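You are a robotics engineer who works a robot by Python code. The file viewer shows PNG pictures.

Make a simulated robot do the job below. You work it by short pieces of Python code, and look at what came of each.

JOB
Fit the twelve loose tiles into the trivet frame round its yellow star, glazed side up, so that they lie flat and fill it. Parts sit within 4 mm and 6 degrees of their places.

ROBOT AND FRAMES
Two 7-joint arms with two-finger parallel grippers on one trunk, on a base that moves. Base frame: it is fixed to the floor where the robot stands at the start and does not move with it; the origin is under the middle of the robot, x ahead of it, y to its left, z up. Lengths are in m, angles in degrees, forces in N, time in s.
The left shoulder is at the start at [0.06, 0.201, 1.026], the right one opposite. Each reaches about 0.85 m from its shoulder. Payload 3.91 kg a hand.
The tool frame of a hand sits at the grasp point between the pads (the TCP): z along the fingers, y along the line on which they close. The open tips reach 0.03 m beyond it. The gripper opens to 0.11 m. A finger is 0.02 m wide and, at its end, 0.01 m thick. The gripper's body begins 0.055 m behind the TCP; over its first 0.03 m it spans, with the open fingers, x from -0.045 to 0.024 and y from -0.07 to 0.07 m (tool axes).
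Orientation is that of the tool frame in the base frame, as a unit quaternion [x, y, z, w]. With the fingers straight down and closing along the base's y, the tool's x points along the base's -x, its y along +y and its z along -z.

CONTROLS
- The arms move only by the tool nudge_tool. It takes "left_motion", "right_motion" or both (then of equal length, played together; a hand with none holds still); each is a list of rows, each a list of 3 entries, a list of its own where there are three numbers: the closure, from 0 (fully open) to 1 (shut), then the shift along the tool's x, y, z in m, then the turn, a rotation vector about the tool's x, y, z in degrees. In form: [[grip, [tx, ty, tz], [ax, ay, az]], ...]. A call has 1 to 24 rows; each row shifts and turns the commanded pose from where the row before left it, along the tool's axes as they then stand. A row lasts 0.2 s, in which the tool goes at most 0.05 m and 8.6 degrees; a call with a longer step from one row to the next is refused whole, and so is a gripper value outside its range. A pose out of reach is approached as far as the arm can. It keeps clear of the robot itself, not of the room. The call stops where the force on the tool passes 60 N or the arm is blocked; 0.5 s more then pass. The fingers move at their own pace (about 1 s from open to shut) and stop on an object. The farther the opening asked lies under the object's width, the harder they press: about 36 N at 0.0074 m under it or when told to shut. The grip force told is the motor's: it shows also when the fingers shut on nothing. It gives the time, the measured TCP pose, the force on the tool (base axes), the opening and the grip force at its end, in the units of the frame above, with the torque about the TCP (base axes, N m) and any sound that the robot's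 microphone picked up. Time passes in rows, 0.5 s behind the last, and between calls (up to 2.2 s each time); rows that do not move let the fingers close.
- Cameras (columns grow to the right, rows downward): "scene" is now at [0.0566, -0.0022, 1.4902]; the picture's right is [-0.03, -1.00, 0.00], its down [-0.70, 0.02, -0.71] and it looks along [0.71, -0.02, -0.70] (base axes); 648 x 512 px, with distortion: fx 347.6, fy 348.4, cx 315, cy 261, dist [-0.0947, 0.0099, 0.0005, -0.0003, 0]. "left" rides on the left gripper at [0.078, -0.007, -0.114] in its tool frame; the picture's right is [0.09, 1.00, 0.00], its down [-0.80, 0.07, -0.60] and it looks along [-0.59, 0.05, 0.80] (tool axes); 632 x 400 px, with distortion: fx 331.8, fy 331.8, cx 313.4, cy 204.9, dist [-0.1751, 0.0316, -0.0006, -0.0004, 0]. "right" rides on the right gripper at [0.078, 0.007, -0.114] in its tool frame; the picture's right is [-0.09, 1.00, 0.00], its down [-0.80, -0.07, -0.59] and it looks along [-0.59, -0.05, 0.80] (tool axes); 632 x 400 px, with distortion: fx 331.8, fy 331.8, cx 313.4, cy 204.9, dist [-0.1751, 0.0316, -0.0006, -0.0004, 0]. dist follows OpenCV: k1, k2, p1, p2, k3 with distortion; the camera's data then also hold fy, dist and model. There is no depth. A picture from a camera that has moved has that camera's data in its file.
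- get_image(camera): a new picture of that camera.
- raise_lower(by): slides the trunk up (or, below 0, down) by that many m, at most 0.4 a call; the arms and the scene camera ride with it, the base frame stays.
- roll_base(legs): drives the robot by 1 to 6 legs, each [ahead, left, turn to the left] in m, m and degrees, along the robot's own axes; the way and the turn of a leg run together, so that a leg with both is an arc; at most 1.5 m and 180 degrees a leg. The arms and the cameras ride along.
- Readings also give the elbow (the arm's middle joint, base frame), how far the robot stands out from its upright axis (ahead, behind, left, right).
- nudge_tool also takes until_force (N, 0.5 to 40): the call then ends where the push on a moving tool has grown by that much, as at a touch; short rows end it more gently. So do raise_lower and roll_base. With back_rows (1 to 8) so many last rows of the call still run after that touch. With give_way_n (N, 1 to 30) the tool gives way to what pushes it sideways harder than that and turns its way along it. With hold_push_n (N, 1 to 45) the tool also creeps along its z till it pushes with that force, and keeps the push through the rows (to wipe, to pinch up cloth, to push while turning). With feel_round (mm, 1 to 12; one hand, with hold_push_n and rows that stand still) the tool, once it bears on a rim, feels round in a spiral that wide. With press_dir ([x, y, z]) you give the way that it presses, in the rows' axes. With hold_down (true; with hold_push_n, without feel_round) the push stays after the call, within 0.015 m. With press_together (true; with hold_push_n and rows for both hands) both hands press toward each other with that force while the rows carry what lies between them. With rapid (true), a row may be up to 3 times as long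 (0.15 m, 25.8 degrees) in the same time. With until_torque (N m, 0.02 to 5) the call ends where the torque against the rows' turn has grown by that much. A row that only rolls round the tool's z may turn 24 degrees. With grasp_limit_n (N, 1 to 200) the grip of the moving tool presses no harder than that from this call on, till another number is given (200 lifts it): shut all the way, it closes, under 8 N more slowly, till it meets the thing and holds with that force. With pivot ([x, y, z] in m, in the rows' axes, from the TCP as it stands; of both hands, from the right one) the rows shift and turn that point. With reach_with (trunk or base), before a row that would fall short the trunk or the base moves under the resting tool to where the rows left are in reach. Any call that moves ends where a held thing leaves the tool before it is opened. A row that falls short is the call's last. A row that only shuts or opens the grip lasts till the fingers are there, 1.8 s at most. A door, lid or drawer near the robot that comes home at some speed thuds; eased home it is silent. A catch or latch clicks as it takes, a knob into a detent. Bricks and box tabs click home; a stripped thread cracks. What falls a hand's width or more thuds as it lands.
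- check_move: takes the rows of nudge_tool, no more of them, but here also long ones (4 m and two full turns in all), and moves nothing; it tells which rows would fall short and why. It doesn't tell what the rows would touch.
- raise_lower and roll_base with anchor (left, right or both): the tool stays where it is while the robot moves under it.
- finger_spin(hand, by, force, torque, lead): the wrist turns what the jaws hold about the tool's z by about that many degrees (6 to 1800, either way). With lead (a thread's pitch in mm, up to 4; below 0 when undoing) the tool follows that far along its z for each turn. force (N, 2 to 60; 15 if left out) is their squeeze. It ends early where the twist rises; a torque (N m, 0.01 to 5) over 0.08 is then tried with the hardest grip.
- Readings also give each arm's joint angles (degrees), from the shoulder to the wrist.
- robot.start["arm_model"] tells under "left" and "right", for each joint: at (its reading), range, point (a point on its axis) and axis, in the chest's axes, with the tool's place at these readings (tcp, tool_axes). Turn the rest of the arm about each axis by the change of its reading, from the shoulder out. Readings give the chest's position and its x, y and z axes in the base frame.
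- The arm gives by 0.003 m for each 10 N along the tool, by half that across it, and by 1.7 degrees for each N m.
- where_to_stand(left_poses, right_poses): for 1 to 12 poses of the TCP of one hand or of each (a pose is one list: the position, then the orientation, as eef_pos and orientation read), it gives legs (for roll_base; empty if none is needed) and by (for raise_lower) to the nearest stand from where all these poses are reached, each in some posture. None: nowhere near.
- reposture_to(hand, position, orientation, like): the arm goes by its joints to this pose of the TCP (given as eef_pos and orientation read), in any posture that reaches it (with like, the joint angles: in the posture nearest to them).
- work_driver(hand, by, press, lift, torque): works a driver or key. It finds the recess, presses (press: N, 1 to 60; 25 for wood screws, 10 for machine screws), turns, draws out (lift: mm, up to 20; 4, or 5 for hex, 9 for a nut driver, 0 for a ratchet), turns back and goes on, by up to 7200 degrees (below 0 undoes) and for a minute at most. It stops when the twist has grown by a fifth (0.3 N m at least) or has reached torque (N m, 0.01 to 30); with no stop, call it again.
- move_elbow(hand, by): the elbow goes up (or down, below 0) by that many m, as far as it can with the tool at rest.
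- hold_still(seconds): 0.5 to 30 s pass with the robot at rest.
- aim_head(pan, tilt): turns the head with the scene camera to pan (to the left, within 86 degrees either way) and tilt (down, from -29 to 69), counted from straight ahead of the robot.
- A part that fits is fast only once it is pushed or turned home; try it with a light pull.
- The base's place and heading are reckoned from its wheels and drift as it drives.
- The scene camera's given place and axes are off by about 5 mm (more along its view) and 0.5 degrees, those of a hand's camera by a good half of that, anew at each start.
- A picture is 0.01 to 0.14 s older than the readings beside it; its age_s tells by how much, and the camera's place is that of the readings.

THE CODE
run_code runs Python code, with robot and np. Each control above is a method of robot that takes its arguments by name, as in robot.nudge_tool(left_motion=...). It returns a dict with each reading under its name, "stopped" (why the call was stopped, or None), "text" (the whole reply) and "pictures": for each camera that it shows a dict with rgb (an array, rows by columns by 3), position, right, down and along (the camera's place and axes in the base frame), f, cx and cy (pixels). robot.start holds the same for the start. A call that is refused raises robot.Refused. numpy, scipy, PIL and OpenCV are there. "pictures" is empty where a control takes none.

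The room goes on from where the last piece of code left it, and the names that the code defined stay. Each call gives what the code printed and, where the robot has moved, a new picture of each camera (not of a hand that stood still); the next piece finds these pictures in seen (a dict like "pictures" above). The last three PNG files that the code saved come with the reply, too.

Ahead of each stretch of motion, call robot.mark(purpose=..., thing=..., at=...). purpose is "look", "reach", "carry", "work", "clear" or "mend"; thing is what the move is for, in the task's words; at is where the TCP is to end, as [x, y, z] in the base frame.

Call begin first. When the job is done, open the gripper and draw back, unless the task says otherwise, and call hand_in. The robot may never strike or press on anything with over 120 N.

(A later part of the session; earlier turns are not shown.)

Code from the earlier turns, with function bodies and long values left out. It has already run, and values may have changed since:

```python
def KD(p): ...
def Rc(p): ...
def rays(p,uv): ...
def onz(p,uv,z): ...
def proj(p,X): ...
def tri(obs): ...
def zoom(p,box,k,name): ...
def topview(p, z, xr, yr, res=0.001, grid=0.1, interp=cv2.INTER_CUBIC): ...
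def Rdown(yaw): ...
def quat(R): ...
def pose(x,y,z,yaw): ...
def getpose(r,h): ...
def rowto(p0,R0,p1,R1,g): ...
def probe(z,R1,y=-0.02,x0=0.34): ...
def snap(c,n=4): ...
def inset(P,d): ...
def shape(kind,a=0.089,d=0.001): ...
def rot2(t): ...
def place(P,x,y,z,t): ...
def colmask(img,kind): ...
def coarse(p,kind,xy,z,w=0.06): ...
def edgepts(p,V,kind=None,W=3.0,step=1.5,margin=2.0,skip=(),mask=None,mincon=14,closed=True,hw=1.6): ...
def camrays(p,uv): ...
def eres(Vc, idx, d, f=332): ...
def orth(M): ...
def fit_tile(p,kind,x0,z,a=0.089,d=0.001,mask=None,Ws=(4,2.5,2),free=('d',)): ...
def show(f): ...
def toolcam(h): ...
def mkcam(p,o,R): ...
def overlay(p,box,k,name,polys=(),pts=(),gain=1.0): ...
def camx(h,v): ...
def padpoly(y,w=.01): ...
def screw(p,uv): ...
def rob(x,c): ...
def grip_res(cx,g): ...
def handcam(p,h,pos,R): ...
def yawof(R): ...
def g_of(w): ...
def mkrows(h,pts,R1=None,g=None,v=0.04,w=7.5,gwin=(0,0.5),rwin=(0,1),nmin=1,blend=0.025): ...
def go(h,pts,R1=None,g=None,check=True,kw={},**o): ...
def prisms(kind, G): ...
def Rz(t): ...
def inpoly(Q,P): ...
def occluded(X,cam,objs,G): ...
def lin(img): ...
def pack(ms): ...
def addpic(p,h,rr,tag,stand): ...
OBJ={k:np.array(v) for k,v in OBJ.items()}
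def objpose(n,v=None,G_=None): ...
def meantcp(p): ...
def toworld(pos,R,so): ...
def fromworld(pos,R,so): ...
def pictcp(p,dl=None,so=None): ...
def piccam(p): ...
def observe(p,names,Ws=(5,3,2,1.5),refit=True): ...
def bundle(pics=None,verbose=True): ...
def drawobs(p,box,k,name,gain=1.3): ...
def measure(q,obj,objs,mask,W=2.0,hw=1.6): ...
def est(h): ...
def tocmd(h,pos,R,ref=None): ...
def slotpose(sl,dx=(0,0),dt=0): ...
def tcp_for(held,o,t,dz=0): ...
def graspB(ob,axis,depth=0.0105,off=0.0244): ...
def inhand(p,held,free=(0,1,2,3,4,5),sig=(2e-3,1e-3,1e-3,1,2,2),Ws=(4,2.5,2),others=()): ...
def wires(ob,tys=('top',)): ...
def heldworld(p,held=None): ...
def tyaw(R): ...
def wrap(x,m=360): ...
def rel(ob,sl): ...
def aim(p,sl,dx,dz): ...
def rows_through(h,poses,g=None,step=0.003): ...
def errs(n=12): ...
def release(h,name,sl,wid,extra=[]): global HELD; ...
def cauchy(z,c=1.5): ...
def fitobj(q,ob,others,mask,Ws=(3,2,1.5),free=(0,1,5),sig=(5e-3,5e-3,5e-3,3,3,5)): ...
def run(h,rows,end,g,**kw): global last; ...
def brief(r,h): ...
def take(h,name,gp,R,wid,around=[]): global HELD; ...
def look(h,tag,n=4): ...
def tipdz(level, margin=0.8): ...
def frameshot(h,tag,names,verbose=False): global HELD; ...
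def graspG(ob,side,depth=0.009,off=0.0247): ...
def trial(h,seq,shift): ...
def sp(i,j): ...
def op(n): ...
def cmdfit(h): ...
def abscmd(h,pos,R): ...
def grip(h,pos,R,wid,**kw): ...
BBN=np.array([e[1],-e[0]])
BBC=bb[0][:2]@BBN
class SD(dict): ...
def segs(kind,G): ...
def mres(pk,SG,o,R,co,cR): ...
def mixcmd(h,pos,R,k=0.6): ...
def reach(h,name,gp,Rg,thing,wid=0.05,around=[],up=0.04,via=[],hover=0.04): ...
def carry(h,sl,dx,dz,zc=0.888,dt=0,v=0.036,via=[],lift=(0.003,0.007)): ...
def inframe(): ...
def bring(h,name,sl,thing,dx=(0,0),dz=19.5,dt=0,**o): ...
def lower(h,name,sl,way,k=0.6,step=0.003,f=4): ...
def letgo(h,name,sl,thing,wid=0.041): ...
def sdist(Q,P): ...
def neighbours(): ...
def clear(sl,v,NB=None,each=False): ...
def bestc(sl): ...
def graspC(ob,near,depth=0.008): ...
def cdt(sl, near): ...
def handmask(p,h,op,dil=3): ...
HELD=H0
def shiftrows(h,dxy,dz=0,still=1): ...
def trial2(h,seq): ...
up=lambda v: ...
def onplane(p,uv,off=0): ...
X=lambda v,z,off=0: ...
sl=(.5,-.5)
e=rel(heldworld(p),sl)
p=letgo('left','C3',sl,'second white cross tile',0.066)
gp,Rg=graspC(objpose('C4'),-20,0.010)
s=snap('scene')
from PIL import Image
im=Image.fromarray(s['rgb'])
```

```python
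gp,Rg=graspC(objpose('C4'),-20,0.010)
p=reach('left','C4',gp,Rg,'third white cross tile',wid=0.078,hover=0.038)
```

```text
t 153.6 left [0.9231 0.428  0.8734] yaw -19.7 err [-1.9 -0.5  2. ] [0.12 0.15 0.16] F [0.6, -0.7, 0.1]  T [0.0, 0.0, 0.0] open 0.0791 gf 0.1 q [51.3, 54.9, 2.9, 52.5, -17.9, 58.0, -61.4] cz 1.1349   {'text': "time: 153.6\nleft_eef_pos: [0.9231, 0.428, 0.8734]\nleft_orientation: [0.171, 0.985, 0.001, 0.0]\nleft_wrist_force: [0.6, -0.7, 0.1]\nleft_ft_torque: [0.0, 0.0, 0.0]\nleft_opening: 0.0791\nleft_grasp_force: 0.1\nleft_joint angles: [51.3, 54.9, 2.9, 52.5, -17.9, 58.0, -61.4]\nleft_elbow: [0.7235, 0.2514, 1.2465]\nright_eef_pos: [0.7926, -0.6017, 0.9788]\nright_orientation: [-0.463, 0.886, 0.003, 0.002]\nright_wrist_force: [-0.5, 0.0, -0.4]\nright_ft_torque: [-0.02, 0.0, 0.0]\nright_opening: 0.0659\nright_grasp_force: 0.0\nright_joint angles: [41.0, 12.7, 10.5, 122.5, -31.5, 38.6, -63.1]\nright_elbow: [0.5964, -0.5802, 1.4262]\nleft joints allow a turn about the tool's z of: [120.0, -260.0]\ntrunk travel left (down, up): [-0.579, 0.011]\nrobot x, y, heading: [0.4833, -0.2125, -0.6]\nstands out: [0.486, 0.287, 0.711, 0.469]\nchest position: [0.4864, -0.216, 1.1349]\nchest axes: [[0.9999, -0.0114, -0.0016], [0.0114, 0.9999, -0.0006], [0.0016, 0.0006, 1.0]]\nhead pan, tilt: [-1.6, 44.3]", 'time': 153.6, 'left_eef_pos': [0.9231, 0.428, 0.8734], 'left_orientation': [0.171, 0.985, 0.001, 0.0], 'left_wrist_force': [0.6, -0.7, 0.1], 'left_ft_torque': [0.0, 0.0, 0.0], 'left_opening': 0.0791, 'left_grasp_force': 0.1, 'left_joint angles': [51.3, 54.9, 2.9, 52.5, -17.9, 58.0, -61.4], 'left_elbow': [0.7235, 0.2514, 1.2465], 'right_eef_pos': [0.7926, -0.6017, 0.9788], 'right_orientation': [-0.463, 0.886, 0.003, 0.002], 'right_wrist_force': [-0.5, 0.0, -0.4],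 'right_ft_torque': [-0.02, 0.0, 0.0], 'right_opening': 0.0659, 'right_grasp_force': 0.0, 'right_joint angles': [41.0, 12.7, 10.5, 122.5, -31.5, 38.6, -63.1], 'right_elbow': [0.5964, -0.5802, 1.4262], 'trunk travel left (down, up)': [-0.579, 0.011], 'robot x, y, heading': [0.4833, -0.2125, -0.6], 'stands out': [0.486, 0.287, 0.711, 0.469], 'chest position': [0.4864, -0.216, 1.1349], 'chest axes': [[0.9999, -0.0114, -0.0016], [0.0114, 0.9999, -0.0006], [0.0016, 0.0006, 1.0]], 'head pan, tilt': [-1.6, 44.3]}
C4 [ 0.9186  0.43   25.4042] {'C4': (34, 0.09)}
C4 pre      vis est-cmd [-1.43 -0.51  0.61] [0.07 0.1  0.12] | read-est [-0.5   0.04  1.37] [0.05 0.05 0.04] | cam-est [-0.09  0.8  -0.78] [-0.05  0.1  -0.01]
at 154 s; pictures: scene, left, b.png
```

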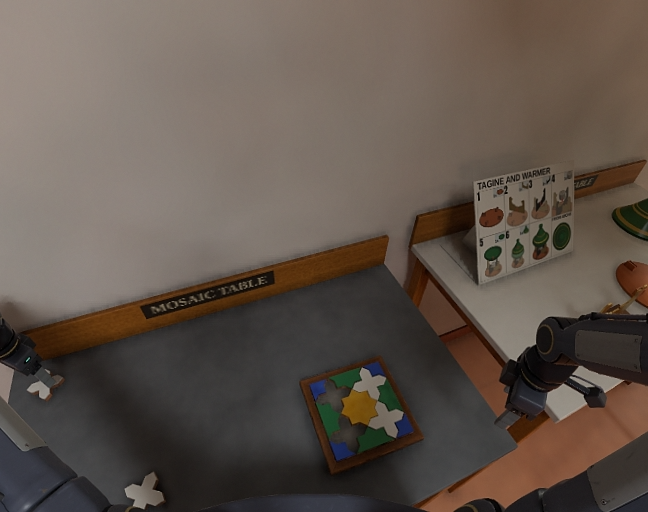

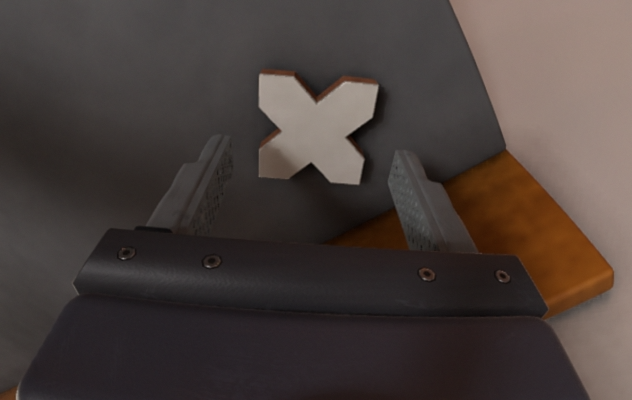

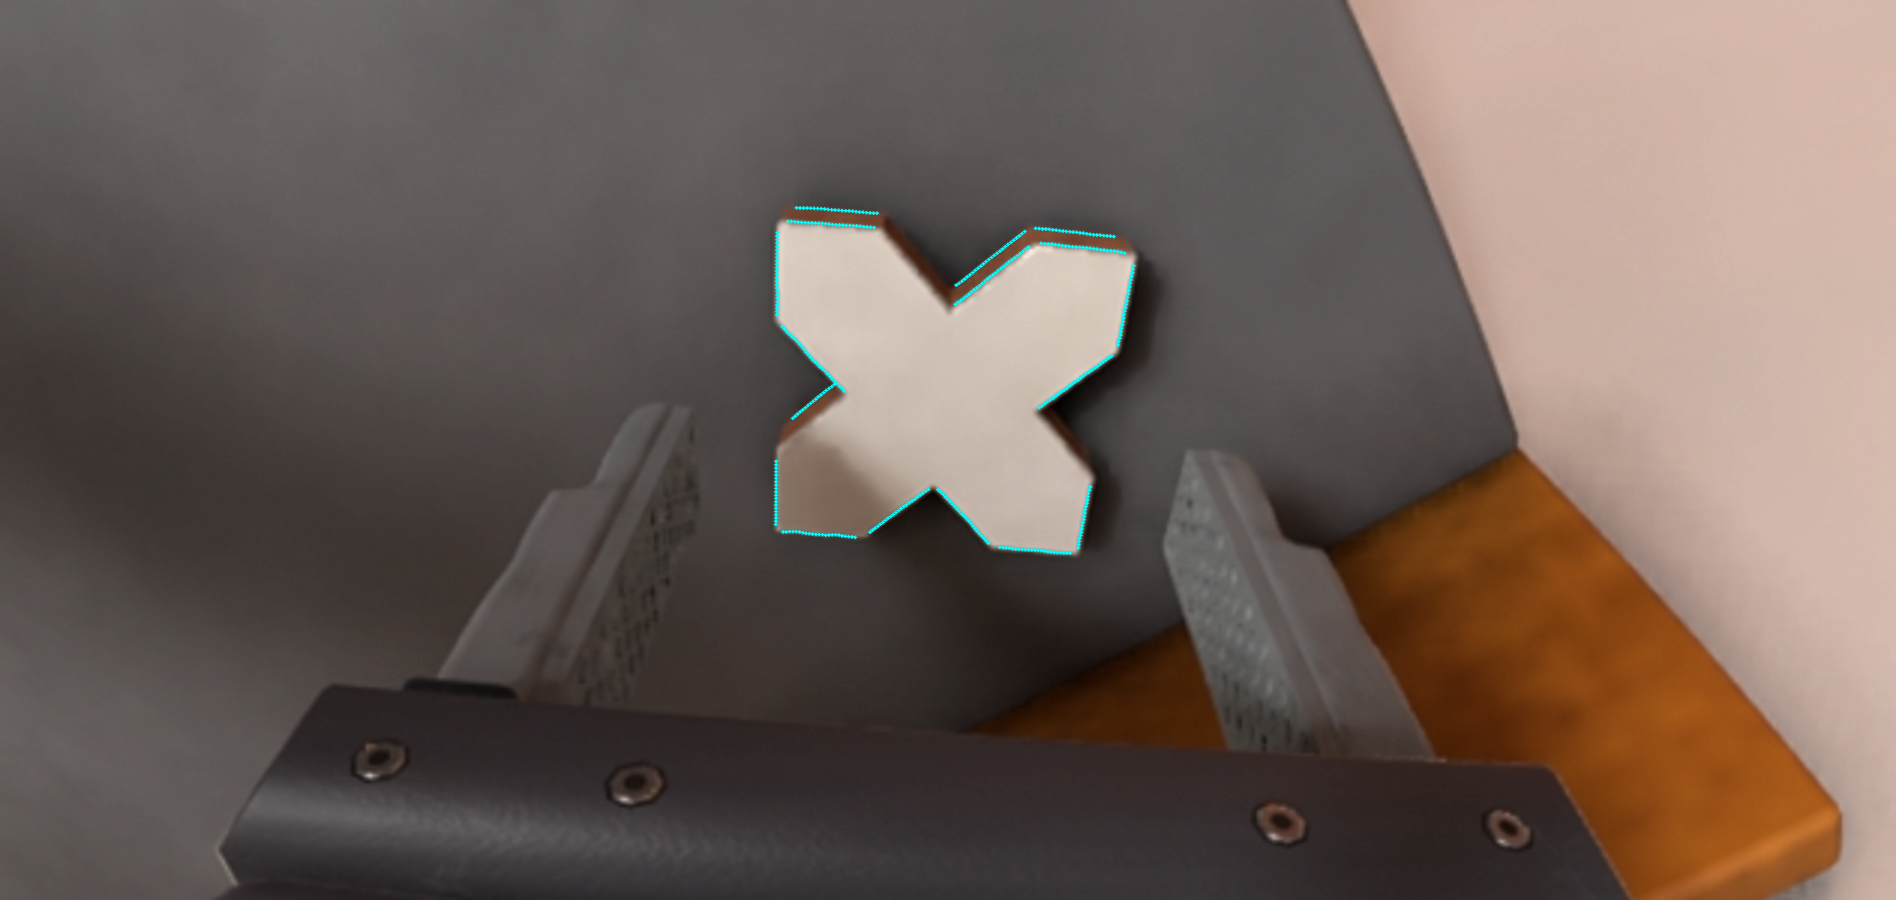

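```python
from scipy.optimize import least_squares
cam=piccam(p)
def bp(cam,uv,z):
    r=least_squares(lambda v:(proj(cam,np.array([[v[0],v[1],z]]))[0]-uv),[0.95,0.45]); return np.r_[r.x,z]
for uv in [(330,242.5),(394,207),(446,182.5),(505,149.5)]:
    q=bp(cam,np.array(uv),0.8); print(q,round((q[:2]@BBN-BBC)*1e3,1))
for uv in [(612,270),(548,300)]:
    q=bp(cam,np.array(uv),0.92); print(q,round((q[:2]@BBN-BBC)*1e3,1))
```

```text
[1.0156 0.4185 0.8   ] 2.4
[0.9936 0.4704 0.8   ] -0.7
[0.9816 0.5085 0.8   ] 1.0
[0.9647 0.5504 0.8   ] -0.6
[0.9482 0.537  0.92  ] -20.7
[0.9568 0.5117 0.92  ] -21.2
at 154 s; pictures: none, as the robot has not moved
```

```python
import types,dis
def gl(code):
    out={i.argval for i in dis.get_instructions(code) if i.opname=='LOAD_GLOBAL'}
    for c in code.co_consts:
        if isinstance(c,types.CodeType): out|=gl(c)
    return out
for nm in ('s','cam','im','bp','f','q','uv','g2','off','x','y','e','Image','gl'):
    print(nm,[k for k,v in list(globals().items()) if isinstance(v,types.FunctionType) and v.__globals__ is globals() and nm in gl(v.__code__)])
s=robot.start; print(list(s.keys()))
for z in (0.89,0.9,0.905,0.91,0.92):
    print(z,[ (bp(cam,np.array(uv),z).round(4), round((bp(cam,np.array(uv),z)[:2]@BBN-BBC)*1e3,1)) for uv in [(612,270),(548,299),(8,391)]])
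```

```text
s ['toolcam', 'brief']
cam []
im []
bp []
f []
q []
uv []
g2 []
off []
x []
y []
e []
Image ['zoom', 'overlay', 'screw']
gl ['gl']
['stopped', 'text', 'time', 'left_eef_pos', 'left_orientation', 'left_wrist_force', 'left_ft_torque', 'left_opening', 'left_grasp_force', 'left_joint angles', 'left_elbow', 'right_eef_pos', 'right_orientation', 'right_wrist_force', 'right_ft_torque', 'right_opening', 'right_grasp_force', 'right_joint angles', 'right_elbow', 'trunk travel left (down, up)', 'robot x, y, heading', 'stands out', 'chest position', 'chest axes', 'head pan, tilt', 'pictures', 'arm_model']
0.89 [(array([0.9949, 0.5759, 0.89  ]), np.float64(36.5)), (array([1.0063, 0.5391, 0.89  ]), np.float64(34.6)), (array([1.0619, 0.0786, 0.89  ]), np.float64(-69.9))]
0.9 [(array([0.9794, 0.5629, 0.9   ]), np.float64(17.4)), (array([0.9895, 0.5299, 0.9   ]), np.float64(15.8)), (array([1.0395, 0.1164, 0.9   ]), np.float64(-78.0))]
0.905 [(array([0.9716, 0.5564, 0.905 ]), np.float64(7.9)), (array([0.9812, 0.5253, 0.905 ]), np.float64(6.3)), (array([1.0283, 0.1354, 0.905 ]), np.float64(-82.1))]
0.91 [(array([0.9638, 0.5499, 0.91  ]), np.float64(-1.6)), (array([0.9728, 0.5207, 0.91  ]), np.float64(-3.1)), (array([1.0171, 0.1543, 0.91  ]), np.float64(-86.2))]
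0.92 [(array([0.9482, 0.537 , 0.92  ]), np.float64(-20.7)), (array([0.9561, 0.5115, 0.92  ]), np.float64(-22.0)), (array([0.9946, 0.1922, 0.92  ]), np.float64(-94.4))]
at 154 s; pictures: none, as the robot has not moved
```

```python
gp,Rg=graspC(objpose('C4'),-20,0.010)
p=take('left','C4',gp,Rg,0.0508,[]); H0=HELD
sl=(.5,.5); print(bestc(sl), cdt(sl,-27.5), yawof(tcp_for(HELD,*slotpose(sl,dt=cdt(sl,-27.5)))[1]))
```

```text
t 156.2 left [0.9216 0.429  0.8364] yaw -19.7 err [-2.8  0.2  2.4] [0.06 0.25 0.17] F [0.4, 0.8, 1.0] [0.03, 0.08, 0.23] T [-0.01, 0.0, 0.0] open 0.0548 gf 17.1 q [52.1, 59.4, 2.7, 50.4, -18.0, 55.7, -61.7] cz 1.1349   {}
pred [-0.5421 -0.868  20.3461]
in hand [-0.16 -0.04 20.22] up [ 0.07 -0.12] yaw 134.95 rms 0.19 n 40 sd [0.0001 0.     0.0001 0.1578 0.1246 0.0738]
C4 pre      vis est-cmd [-1.43 -0.51  0.61] [0.07 0.1  0.12] | read-est [-0.5   0.04  1.37] [0.05 0.05 0.04] | cam-est [-0.09  0.8  -0.78] [-0.05  0.1  -0.01]
C4 held         est-cmd [-2.04  0.87  1.59] [0.   0.27 0.14] | read-est [-0.74 -0.71  0.78] [ 0.06 -0.02  0.03] | cam-est [ 0.74  0.71 -0.78] [-0.06  0.02 -0.03]
(array([-0.52, -0.11]), np.float64(0.95)) 0 -27.55899599977908
at 156 s; pictures: scene, left, a.png
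```

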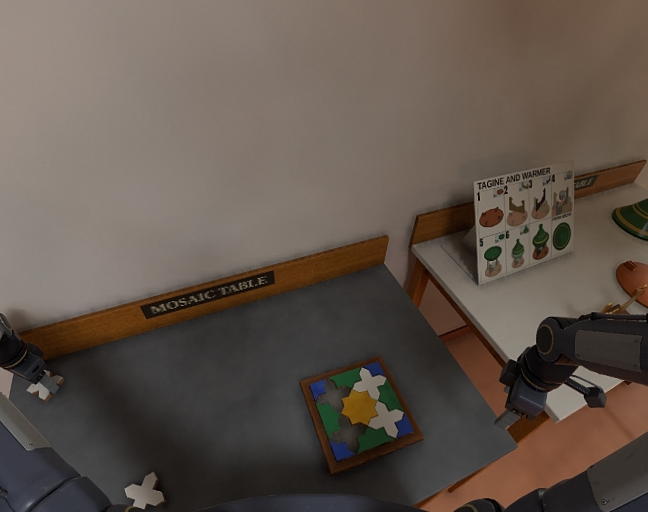

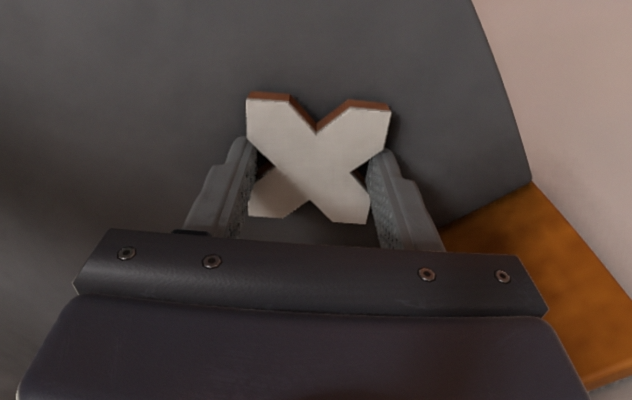

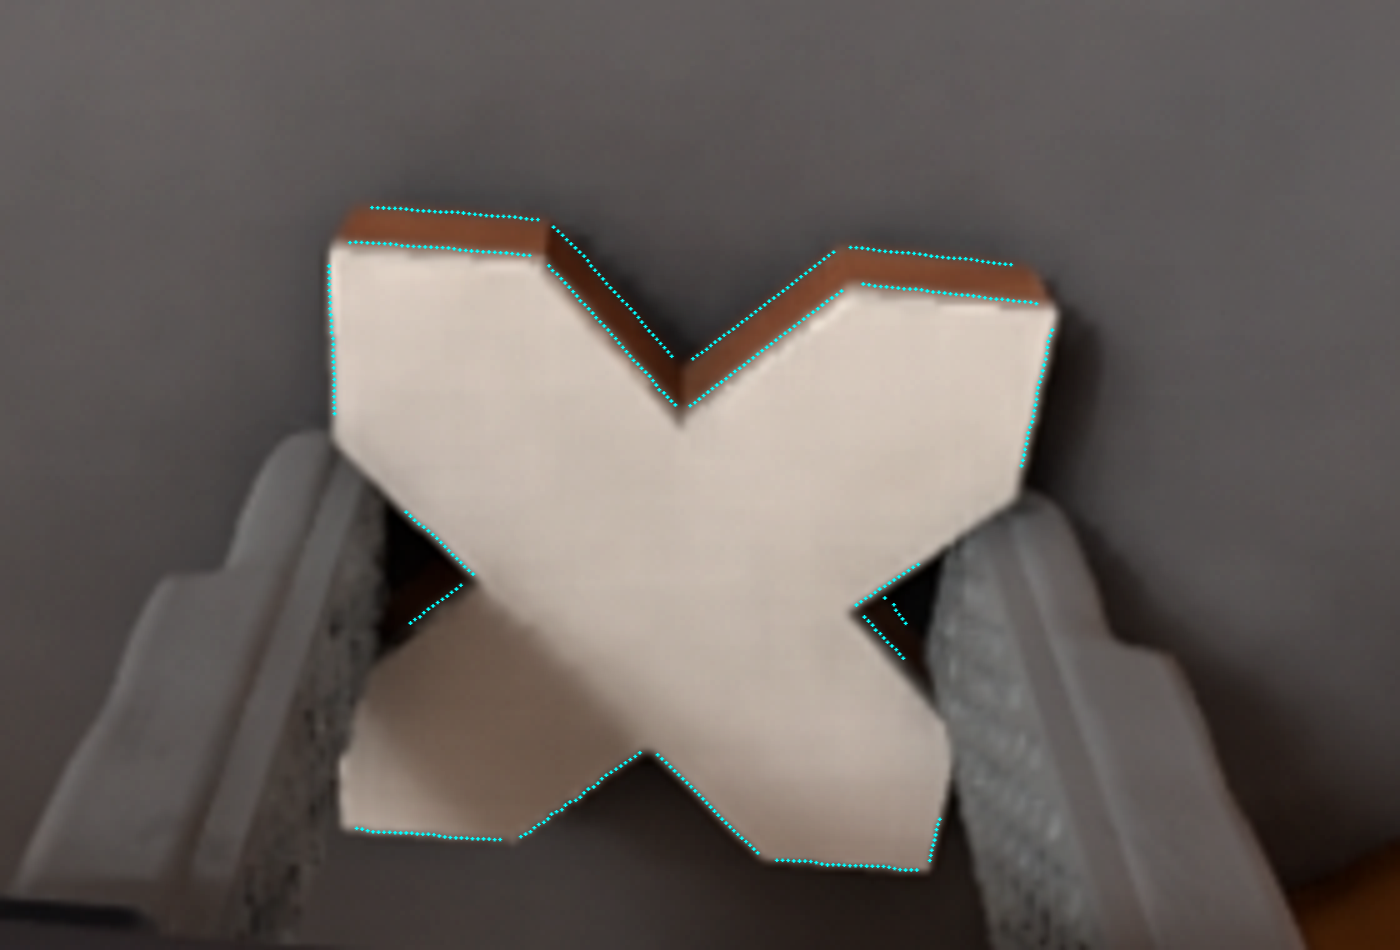

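```python
c,_=bestc(sl); dt=cdt(sl,-27.5)
p=bring('left','C4',sl,'third white cross tile',dx=c,dz=20.5,dt=dt,v=0.044)
print(bestc(sl))
```

```text
t 162.0 left [ 0.8911 -0.2823  0.8685] yaw -27.5 err [-0.3  0.9  2.3] [0.12 0.15 0.24] F [0.0, -0.1, -0.5]  T [0.0, -0.01, 0.01] open 0.0545 gf 17.3 q [-37.0, 64.5, -5.3, 95.7, -21.8, 33.3, 27.1] cz 1.135   {}
C4 hover dl [-0.15 -0.02 -0.01  0.03  0.04 -0.03] {'F': (34, 0.83), 'B2@': (4, 0.04), 'G4@': (14, 0.68), 'G3@': (2, 0.11), 'G2@': (2, 0.03), 'C2@': (20, 0.42), 'B4@': (4, 0.38), 'G1@': (14, 0.17), 'C3@': (4, 0.08)}
in hand [-0.11 -0.02 20.22] up [ 0.18 -0.08] yaw 135.00 rms 0.41 n 42 sd [0.0001 0.     0.0001 0.1342 0.1146 0.0659]
C4 hover    vis est-cmd [-0.56  1.14  1.95] [0.11 0.2  0.21] | read-est [ 0.3  -0.29  0.37] [ 0.01 -0.05  0.03] | cam-est [-0.01  0.32 -0.36] [-0.07 -0.02  0.03]
HOVER [ 1.02  0.49 20.55  0.13]
(array([-0.51, -0.07]), np.float64(0.93))
at 162 s; pictures: scene, left, a.png
```

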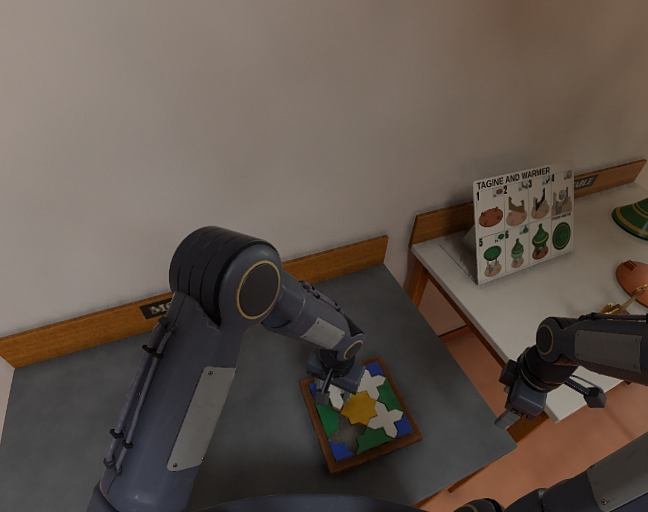

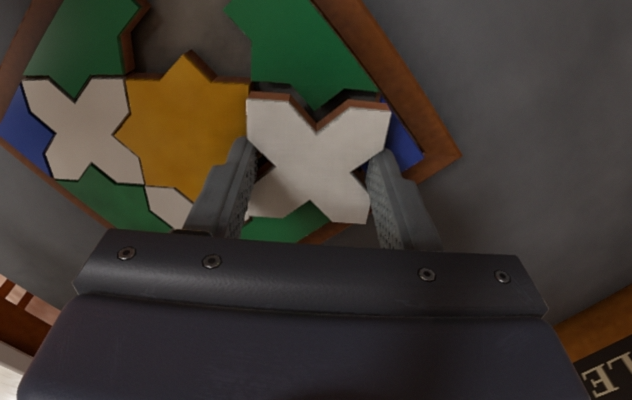

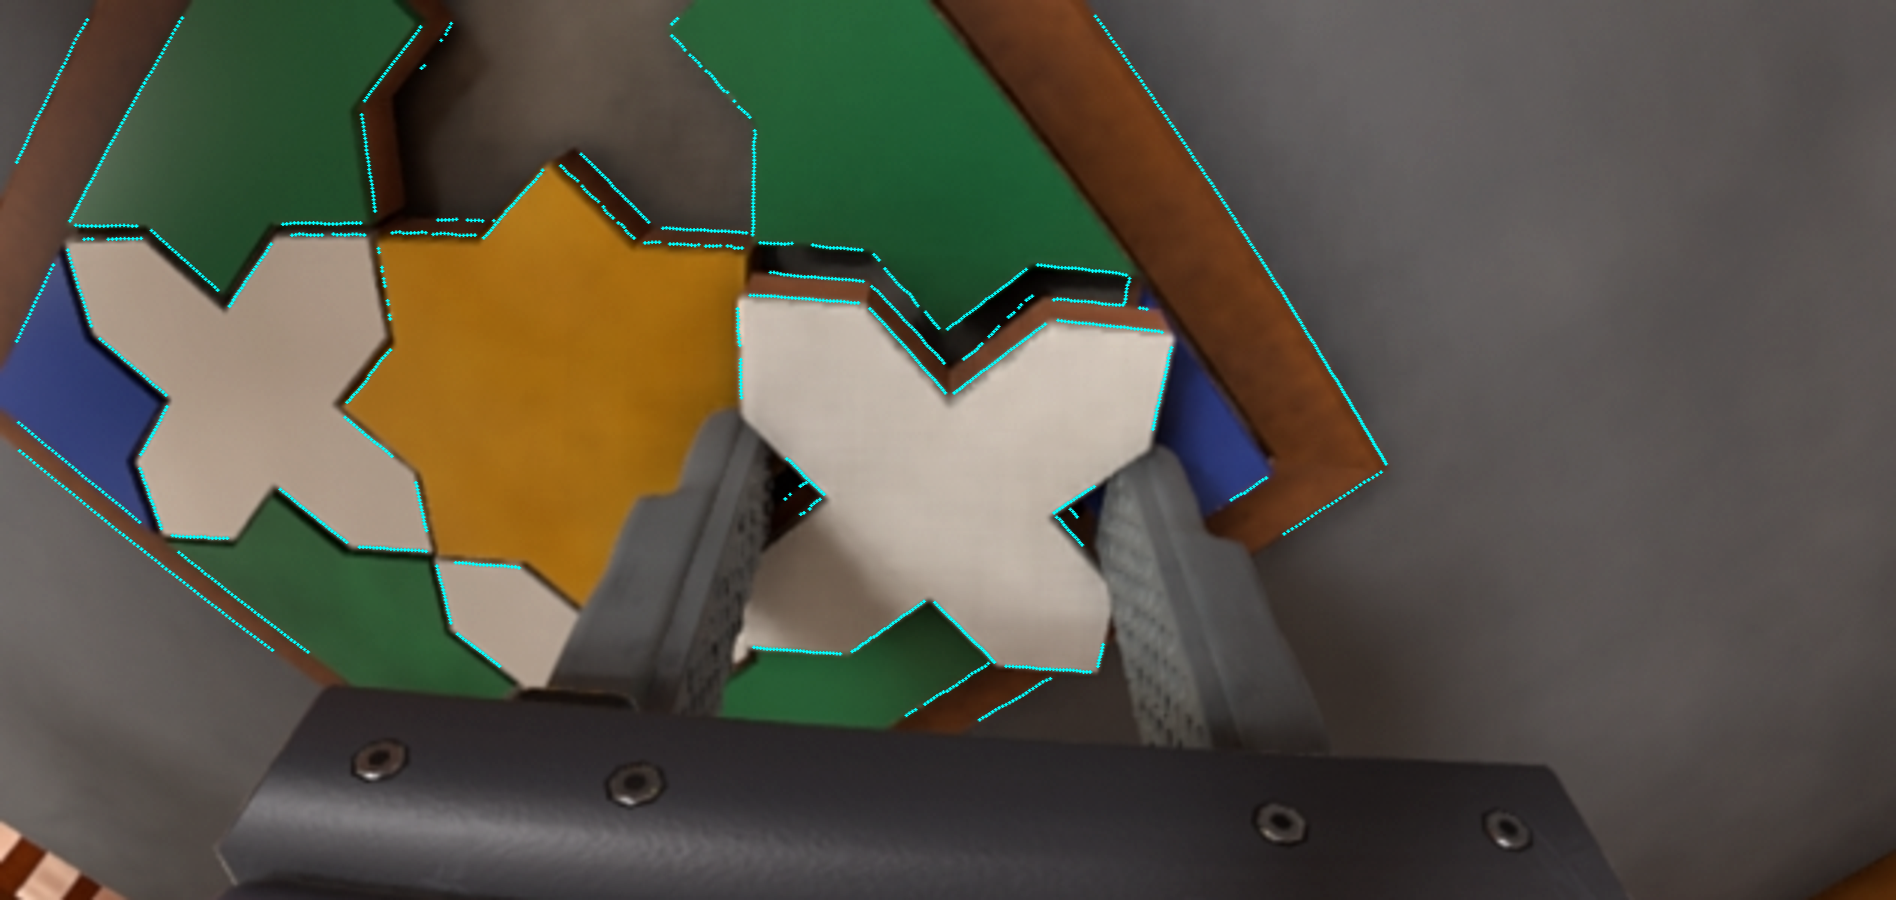

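```python
c=np.array([-0.45,-0.07])
p=lower('left','C4',sl,[(c,16.8)],k=0.7,step=0.003,f=3)
e=rel(heldworld(p),sl); print(e, clear(sl,e[[0,1,3]],each=True))
```

```text
t 162.7 left [ 0.8892 -0.2834  0.8638] yaw -27.5 err [-1.3  0.5  1.4] [0.2  0.11 0.32] F [-0.6, -0.1, -1.4]  T [-0.01, 0.01, -0.03] open 0.0545 gf 17.1 q [-37.2, 65.2, -5.4, 95.6, -21.9, 32.8, 27.4] cz 1.135   {}
C4 low dl [-0.45 -0.06  0.49 -0.    0.05 -0.03] {'F': (36, 0.83), 'B2@': (4, 0.05), 'G4@': (17, 0.48), 'G3@': (2, 0.11), 'G2@': (4, 0.34), 'C2@': (20, 0.46), 'B4@': (6, 0.23), 'G1@': (14, 0.22), 'C3@': (4, 0.05)}
in hand [-0.11  0.   20.23] up [ 0.18 -0.12] yaw 134.96 rms 0.19 n 40 sd [0.0001 0.     0.0001 0.1361 0.116  0.0691]
C4 low      vis est-cmd [-1.07  1.03  1.26] [0.15 0.23 0.31] | read-est [-0.19 -0.55  0.09] [ 0.06 -0.12  0.  ] | cam-est [ 1.09  0.68 -1.06] [-0.05  0.01  0.05]
LOW [-0.57  0.15 16.12  0.19] aim (array([-0.45, -0.07]), 16.8)
[-0.57  0.15 16.12  0.19] {'S': 1.04, 'G2@': 2.37, 'B4@': 0.84, 'G1@': 1.89, 'C3@': 2.74, 'rim': 1.29}
at 163 s; pictures: scene, left, a.png
```

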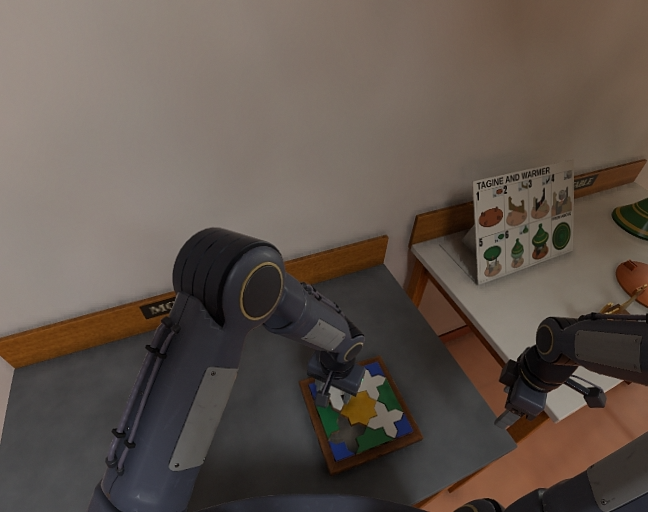

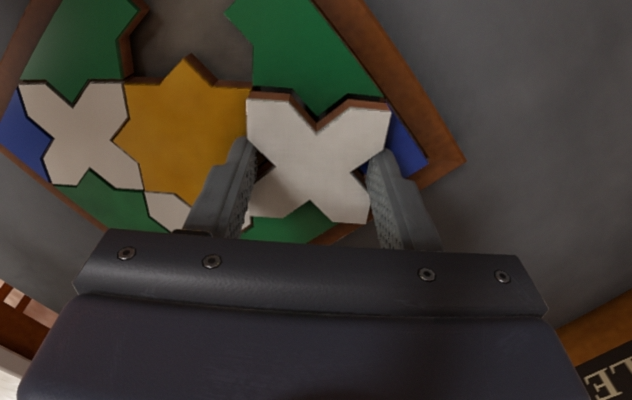

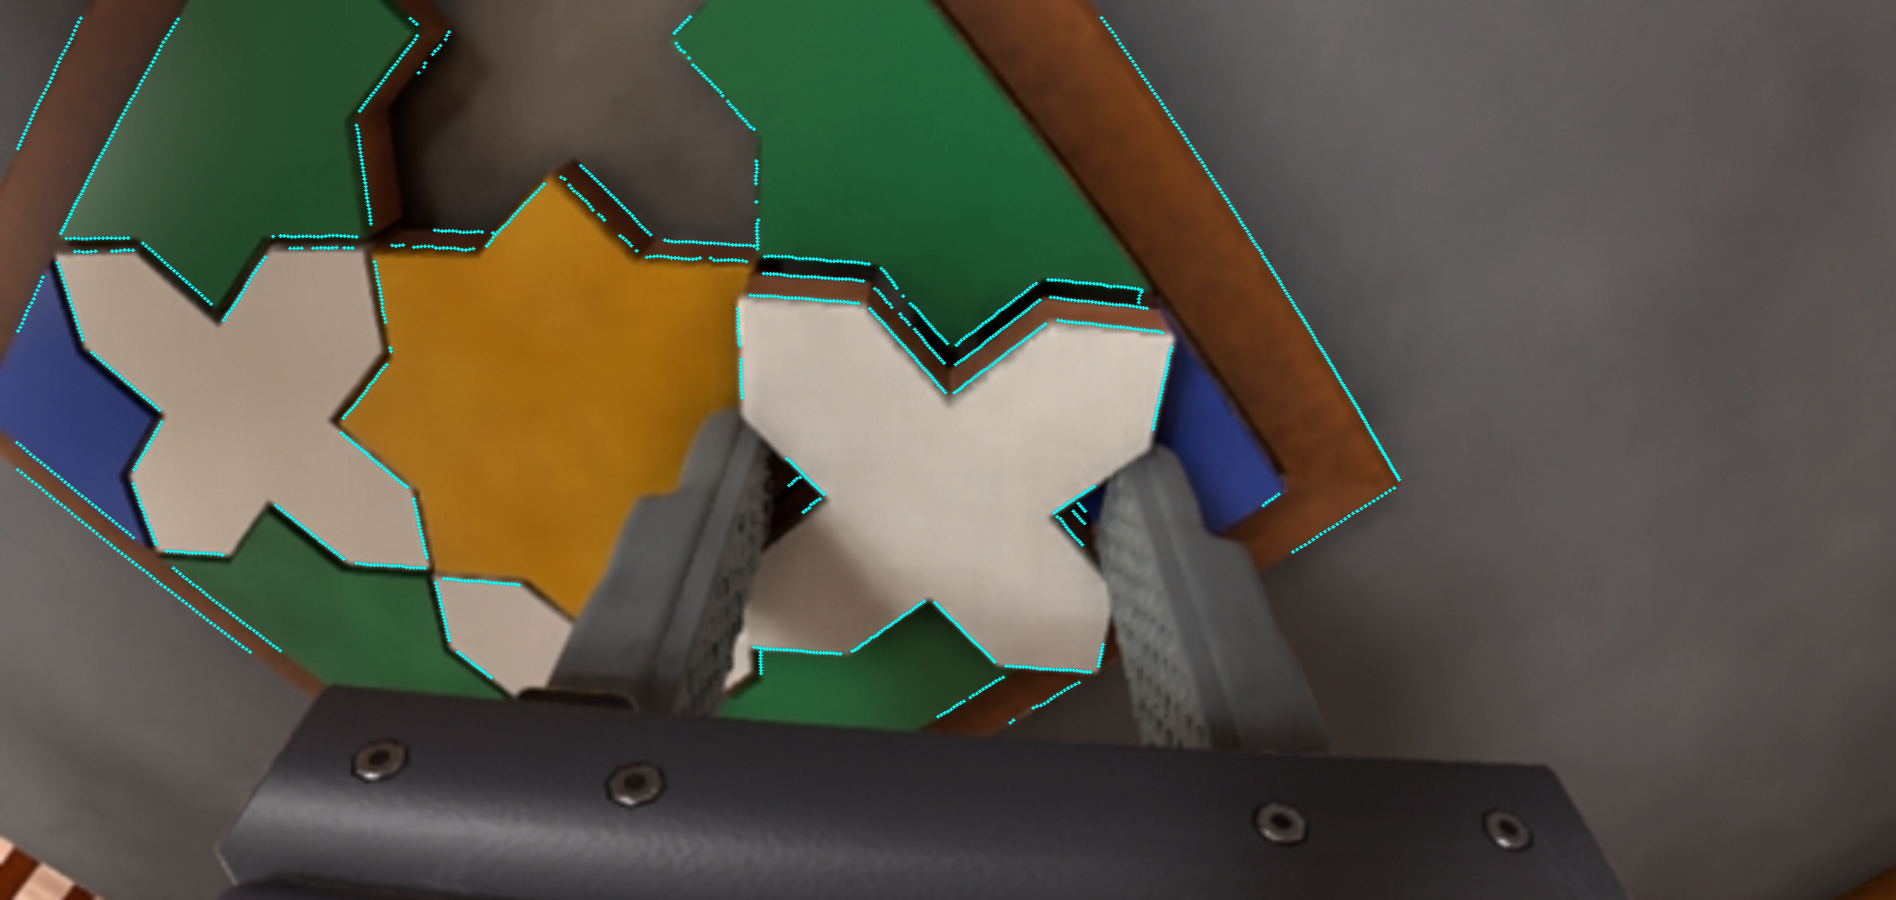

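```python
p=lower('left','C4',sl,[((-0.5,0.05),tipdz(0,0.8))],k=1.0,step=0.002,f=3)
e=rel(heldworld(p),sl); cl=clear(sl,e[[0,1,3]],each=True); print(e,cl)
if not p['touch'] and e[2]<12.3 and cl['rim']>0.35:
    p=letgo('left','C4',sl,'third white cross tile',0.066)
```

```text
t 163.7 left [ 0.8884 -0.2832  0.8587] yaw -28.1 err [-2.2  0.8  1.8] [ 0.23  0.22 -0.07] F [0.7, -1.5, -0.9]  T [0.0, 0.01, 0.01] open 0.0545 gf 17.1 q [-37.0, 65.9, -5.5, 95.5, -22.1, 32.3, 27.0] cz 1.135   {}
C4 low dl [-0.15  0.3   0.22 -0.06  0.05 -0.02] {'F': (34, 0.81), 'B2@': (4, 0.03), 'G4@': (17, 0.14), 'G3@': (2, 0.14), 'G2@': (4, 0.1), 'C2@': (18, 0.36), 'B4@': (4, 0.25), 'G1@': (14, 0.86), 'C3@': (4, 0.04)}
in hand [-0.12 -0.02 20.24] up [ 0.21 -0.07] yaw 135.00 rms 0.21 n 28 sd [0.0001 0.     0.0001 0.1377 0.1185 0.0718]
C4 low      vis est-cmd [-1.17  1.51  1.77] [ 0.12  0.24 -0.01] | read-est [-0.98 -0.76  0.03] [ 0.11 -0.02 -0.06] | cam-est [ 1.29  0.15 -0.46] [ 0.02 -0.07  0.1 ]
LOW [-0.47  0.51 11.06 -0.37] aim ((-0.5, 0.05), np.float64(10.570008173176305))
[-0.47  0.51 11.06 -0.37] {'S': 0.89, 'G2@': 2.5, 'B4@': 0.41, 'G1@': 1.28, 'C3@': 3.06, 'rim': 0.92}
t 164.5 left [ 0.8884 -0.2831  0.859 ] yaw -28.1 err [-2.2  0.9  2.1] [ 0.37  0.31 -0.07] F [0.1, 0.8, 0.1] [-0.17, -0.15, -0.26] T [0.02, -0.02, 0.02] open 0.0657 gf 0.1 q [-36.9, 65.8, -5.4, 95.4, -22.1, 32.5, 27.0] cz 1.135   {}
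C4 free dl [-0.18  0.31  0.29 -0.09  0.02 -0.01] {'F': (38, 1.08), 'B2@': (4, 0.1), 'G4@': (17, 0.14), 'G3@': (2, 0.14), 'G2@': (4, 0.06), 'C2@': (18, 0.32), 'B4@': (4, 1.49), 'G1@': (12, 1.1), 'C3@': (4, 0.04), 'C4@': (18, 0.61)}
C4 free     vis est-cmd [-1.19  1.62  2.16] [ 0.18  0.28 -0.  ] | read-est [-0.96 -0.77 -0.06] [ 0.19  0.02 -0.07] | cam-est [ 1.32  0.15 -0.53] [ 0.   -0.07  0.1 ]
B1@ [ 0.06 -0.62  0.   -0.48] 
B2@ [ 0.15 -0.6   0.   -0.11] seen
G4@ [-0.51  1.39  0.    0.04] seen
G3@ [-0.73 -0.56  0.   -0.2 ] seen
G2@ [ 0.48 -0.66  0.   -0.12] seen
C2@ [-0.05  0.58  0.    0.49] seen
B3@ [-0.23  0.33  0.   -0.14] 
B4@ [-1.19 -0.16  0.   -0.02] seen
G1@ [-1.11  0.35  0.    0.22] seen
C3@ [-1.1  -0.34  0.   -0.31] seen
C4@ [-0.39  0.5   0.   -0.42] seen
free fit [-0.3   0.72  0.75 -0.89] tilt [ 1.5 -0. ] 0.22236922314879176 [0.0002 0.0002 0.0005 0.2456 0.3259 0.1224]
at 165 s; pictures: scene, left, a.png
```

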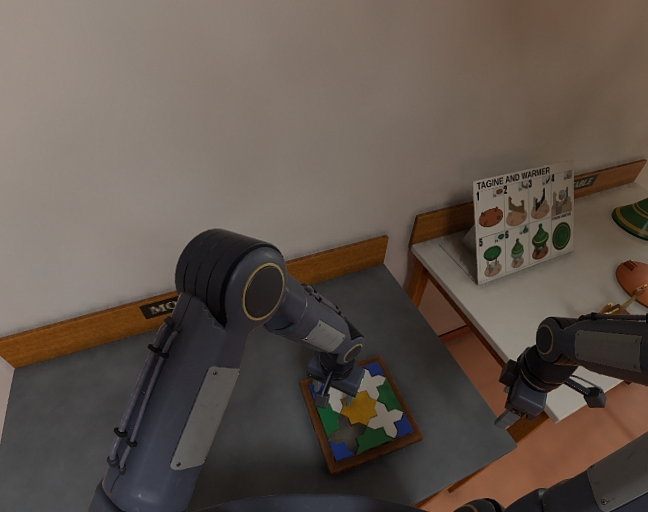

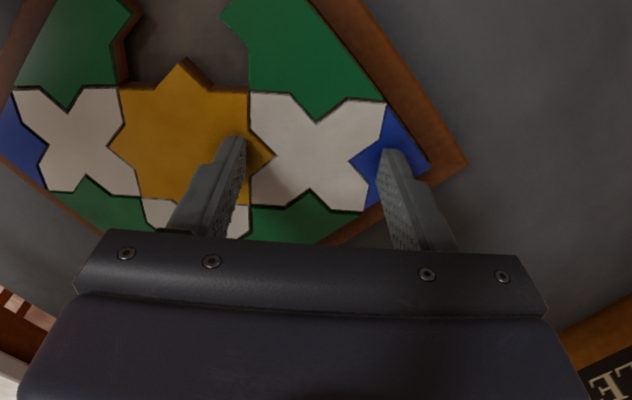

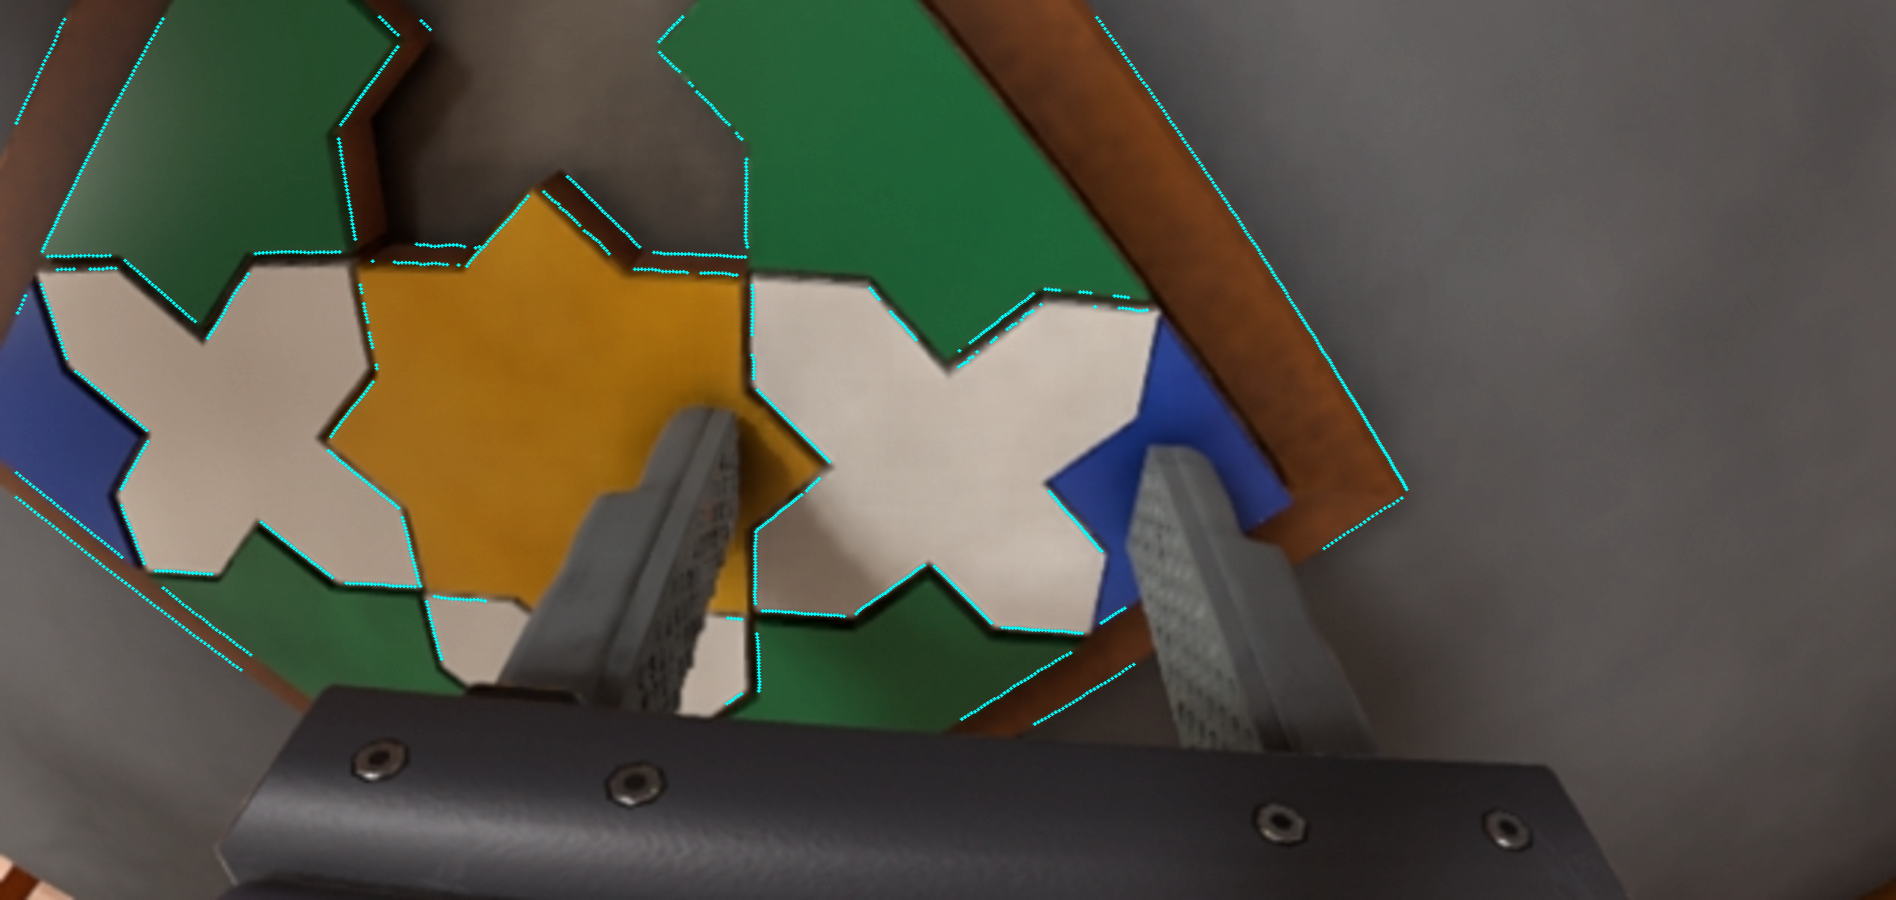

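```python
zoom(p,(220,70,440,230),7,'c.png')
gp,Rg=graspC(objpose('C1'),-57,0.010); print(gp,yawof(Rg))
p=reach('left','C1',gp,Rg,'last white cross tile',wid=0.078,via=[(0.80,0.08,0.897)],hover=0.036)
```

```text
[0.6871 0.1053 0.8353] -56.7085204825226
t 168.1 left [0.6898 0.1038 0.871 ] yaw -56.9 err [-2.  -0.8  1.9] [ 0.01 -0.12  0.11] F [0.6, 0.3, -0.3]  T [-0.04, 0.0, -0.02] open 0.0778 gf 0.0 q [-0.1, 41.1, -50.3, 145.6, -60.4, -17.3, -33.7] cz 1.1359   {}
C1 [ 0.6871  0.1053 78.2891] {'C1': (34, 0.13)}
C1 pre      vis est-cmd [-2.58 -0.39  1.56] [-0.01 -0.1   0.06] | read-est [ 0.62 -0.37  0.31] [ 0.02 -0.02  0.04] | cam-est [0.22 0.6  1.26] [-0.01 -0.01 -0.02]
at 168 s; pictures: scene, left, c.png, b.png
```

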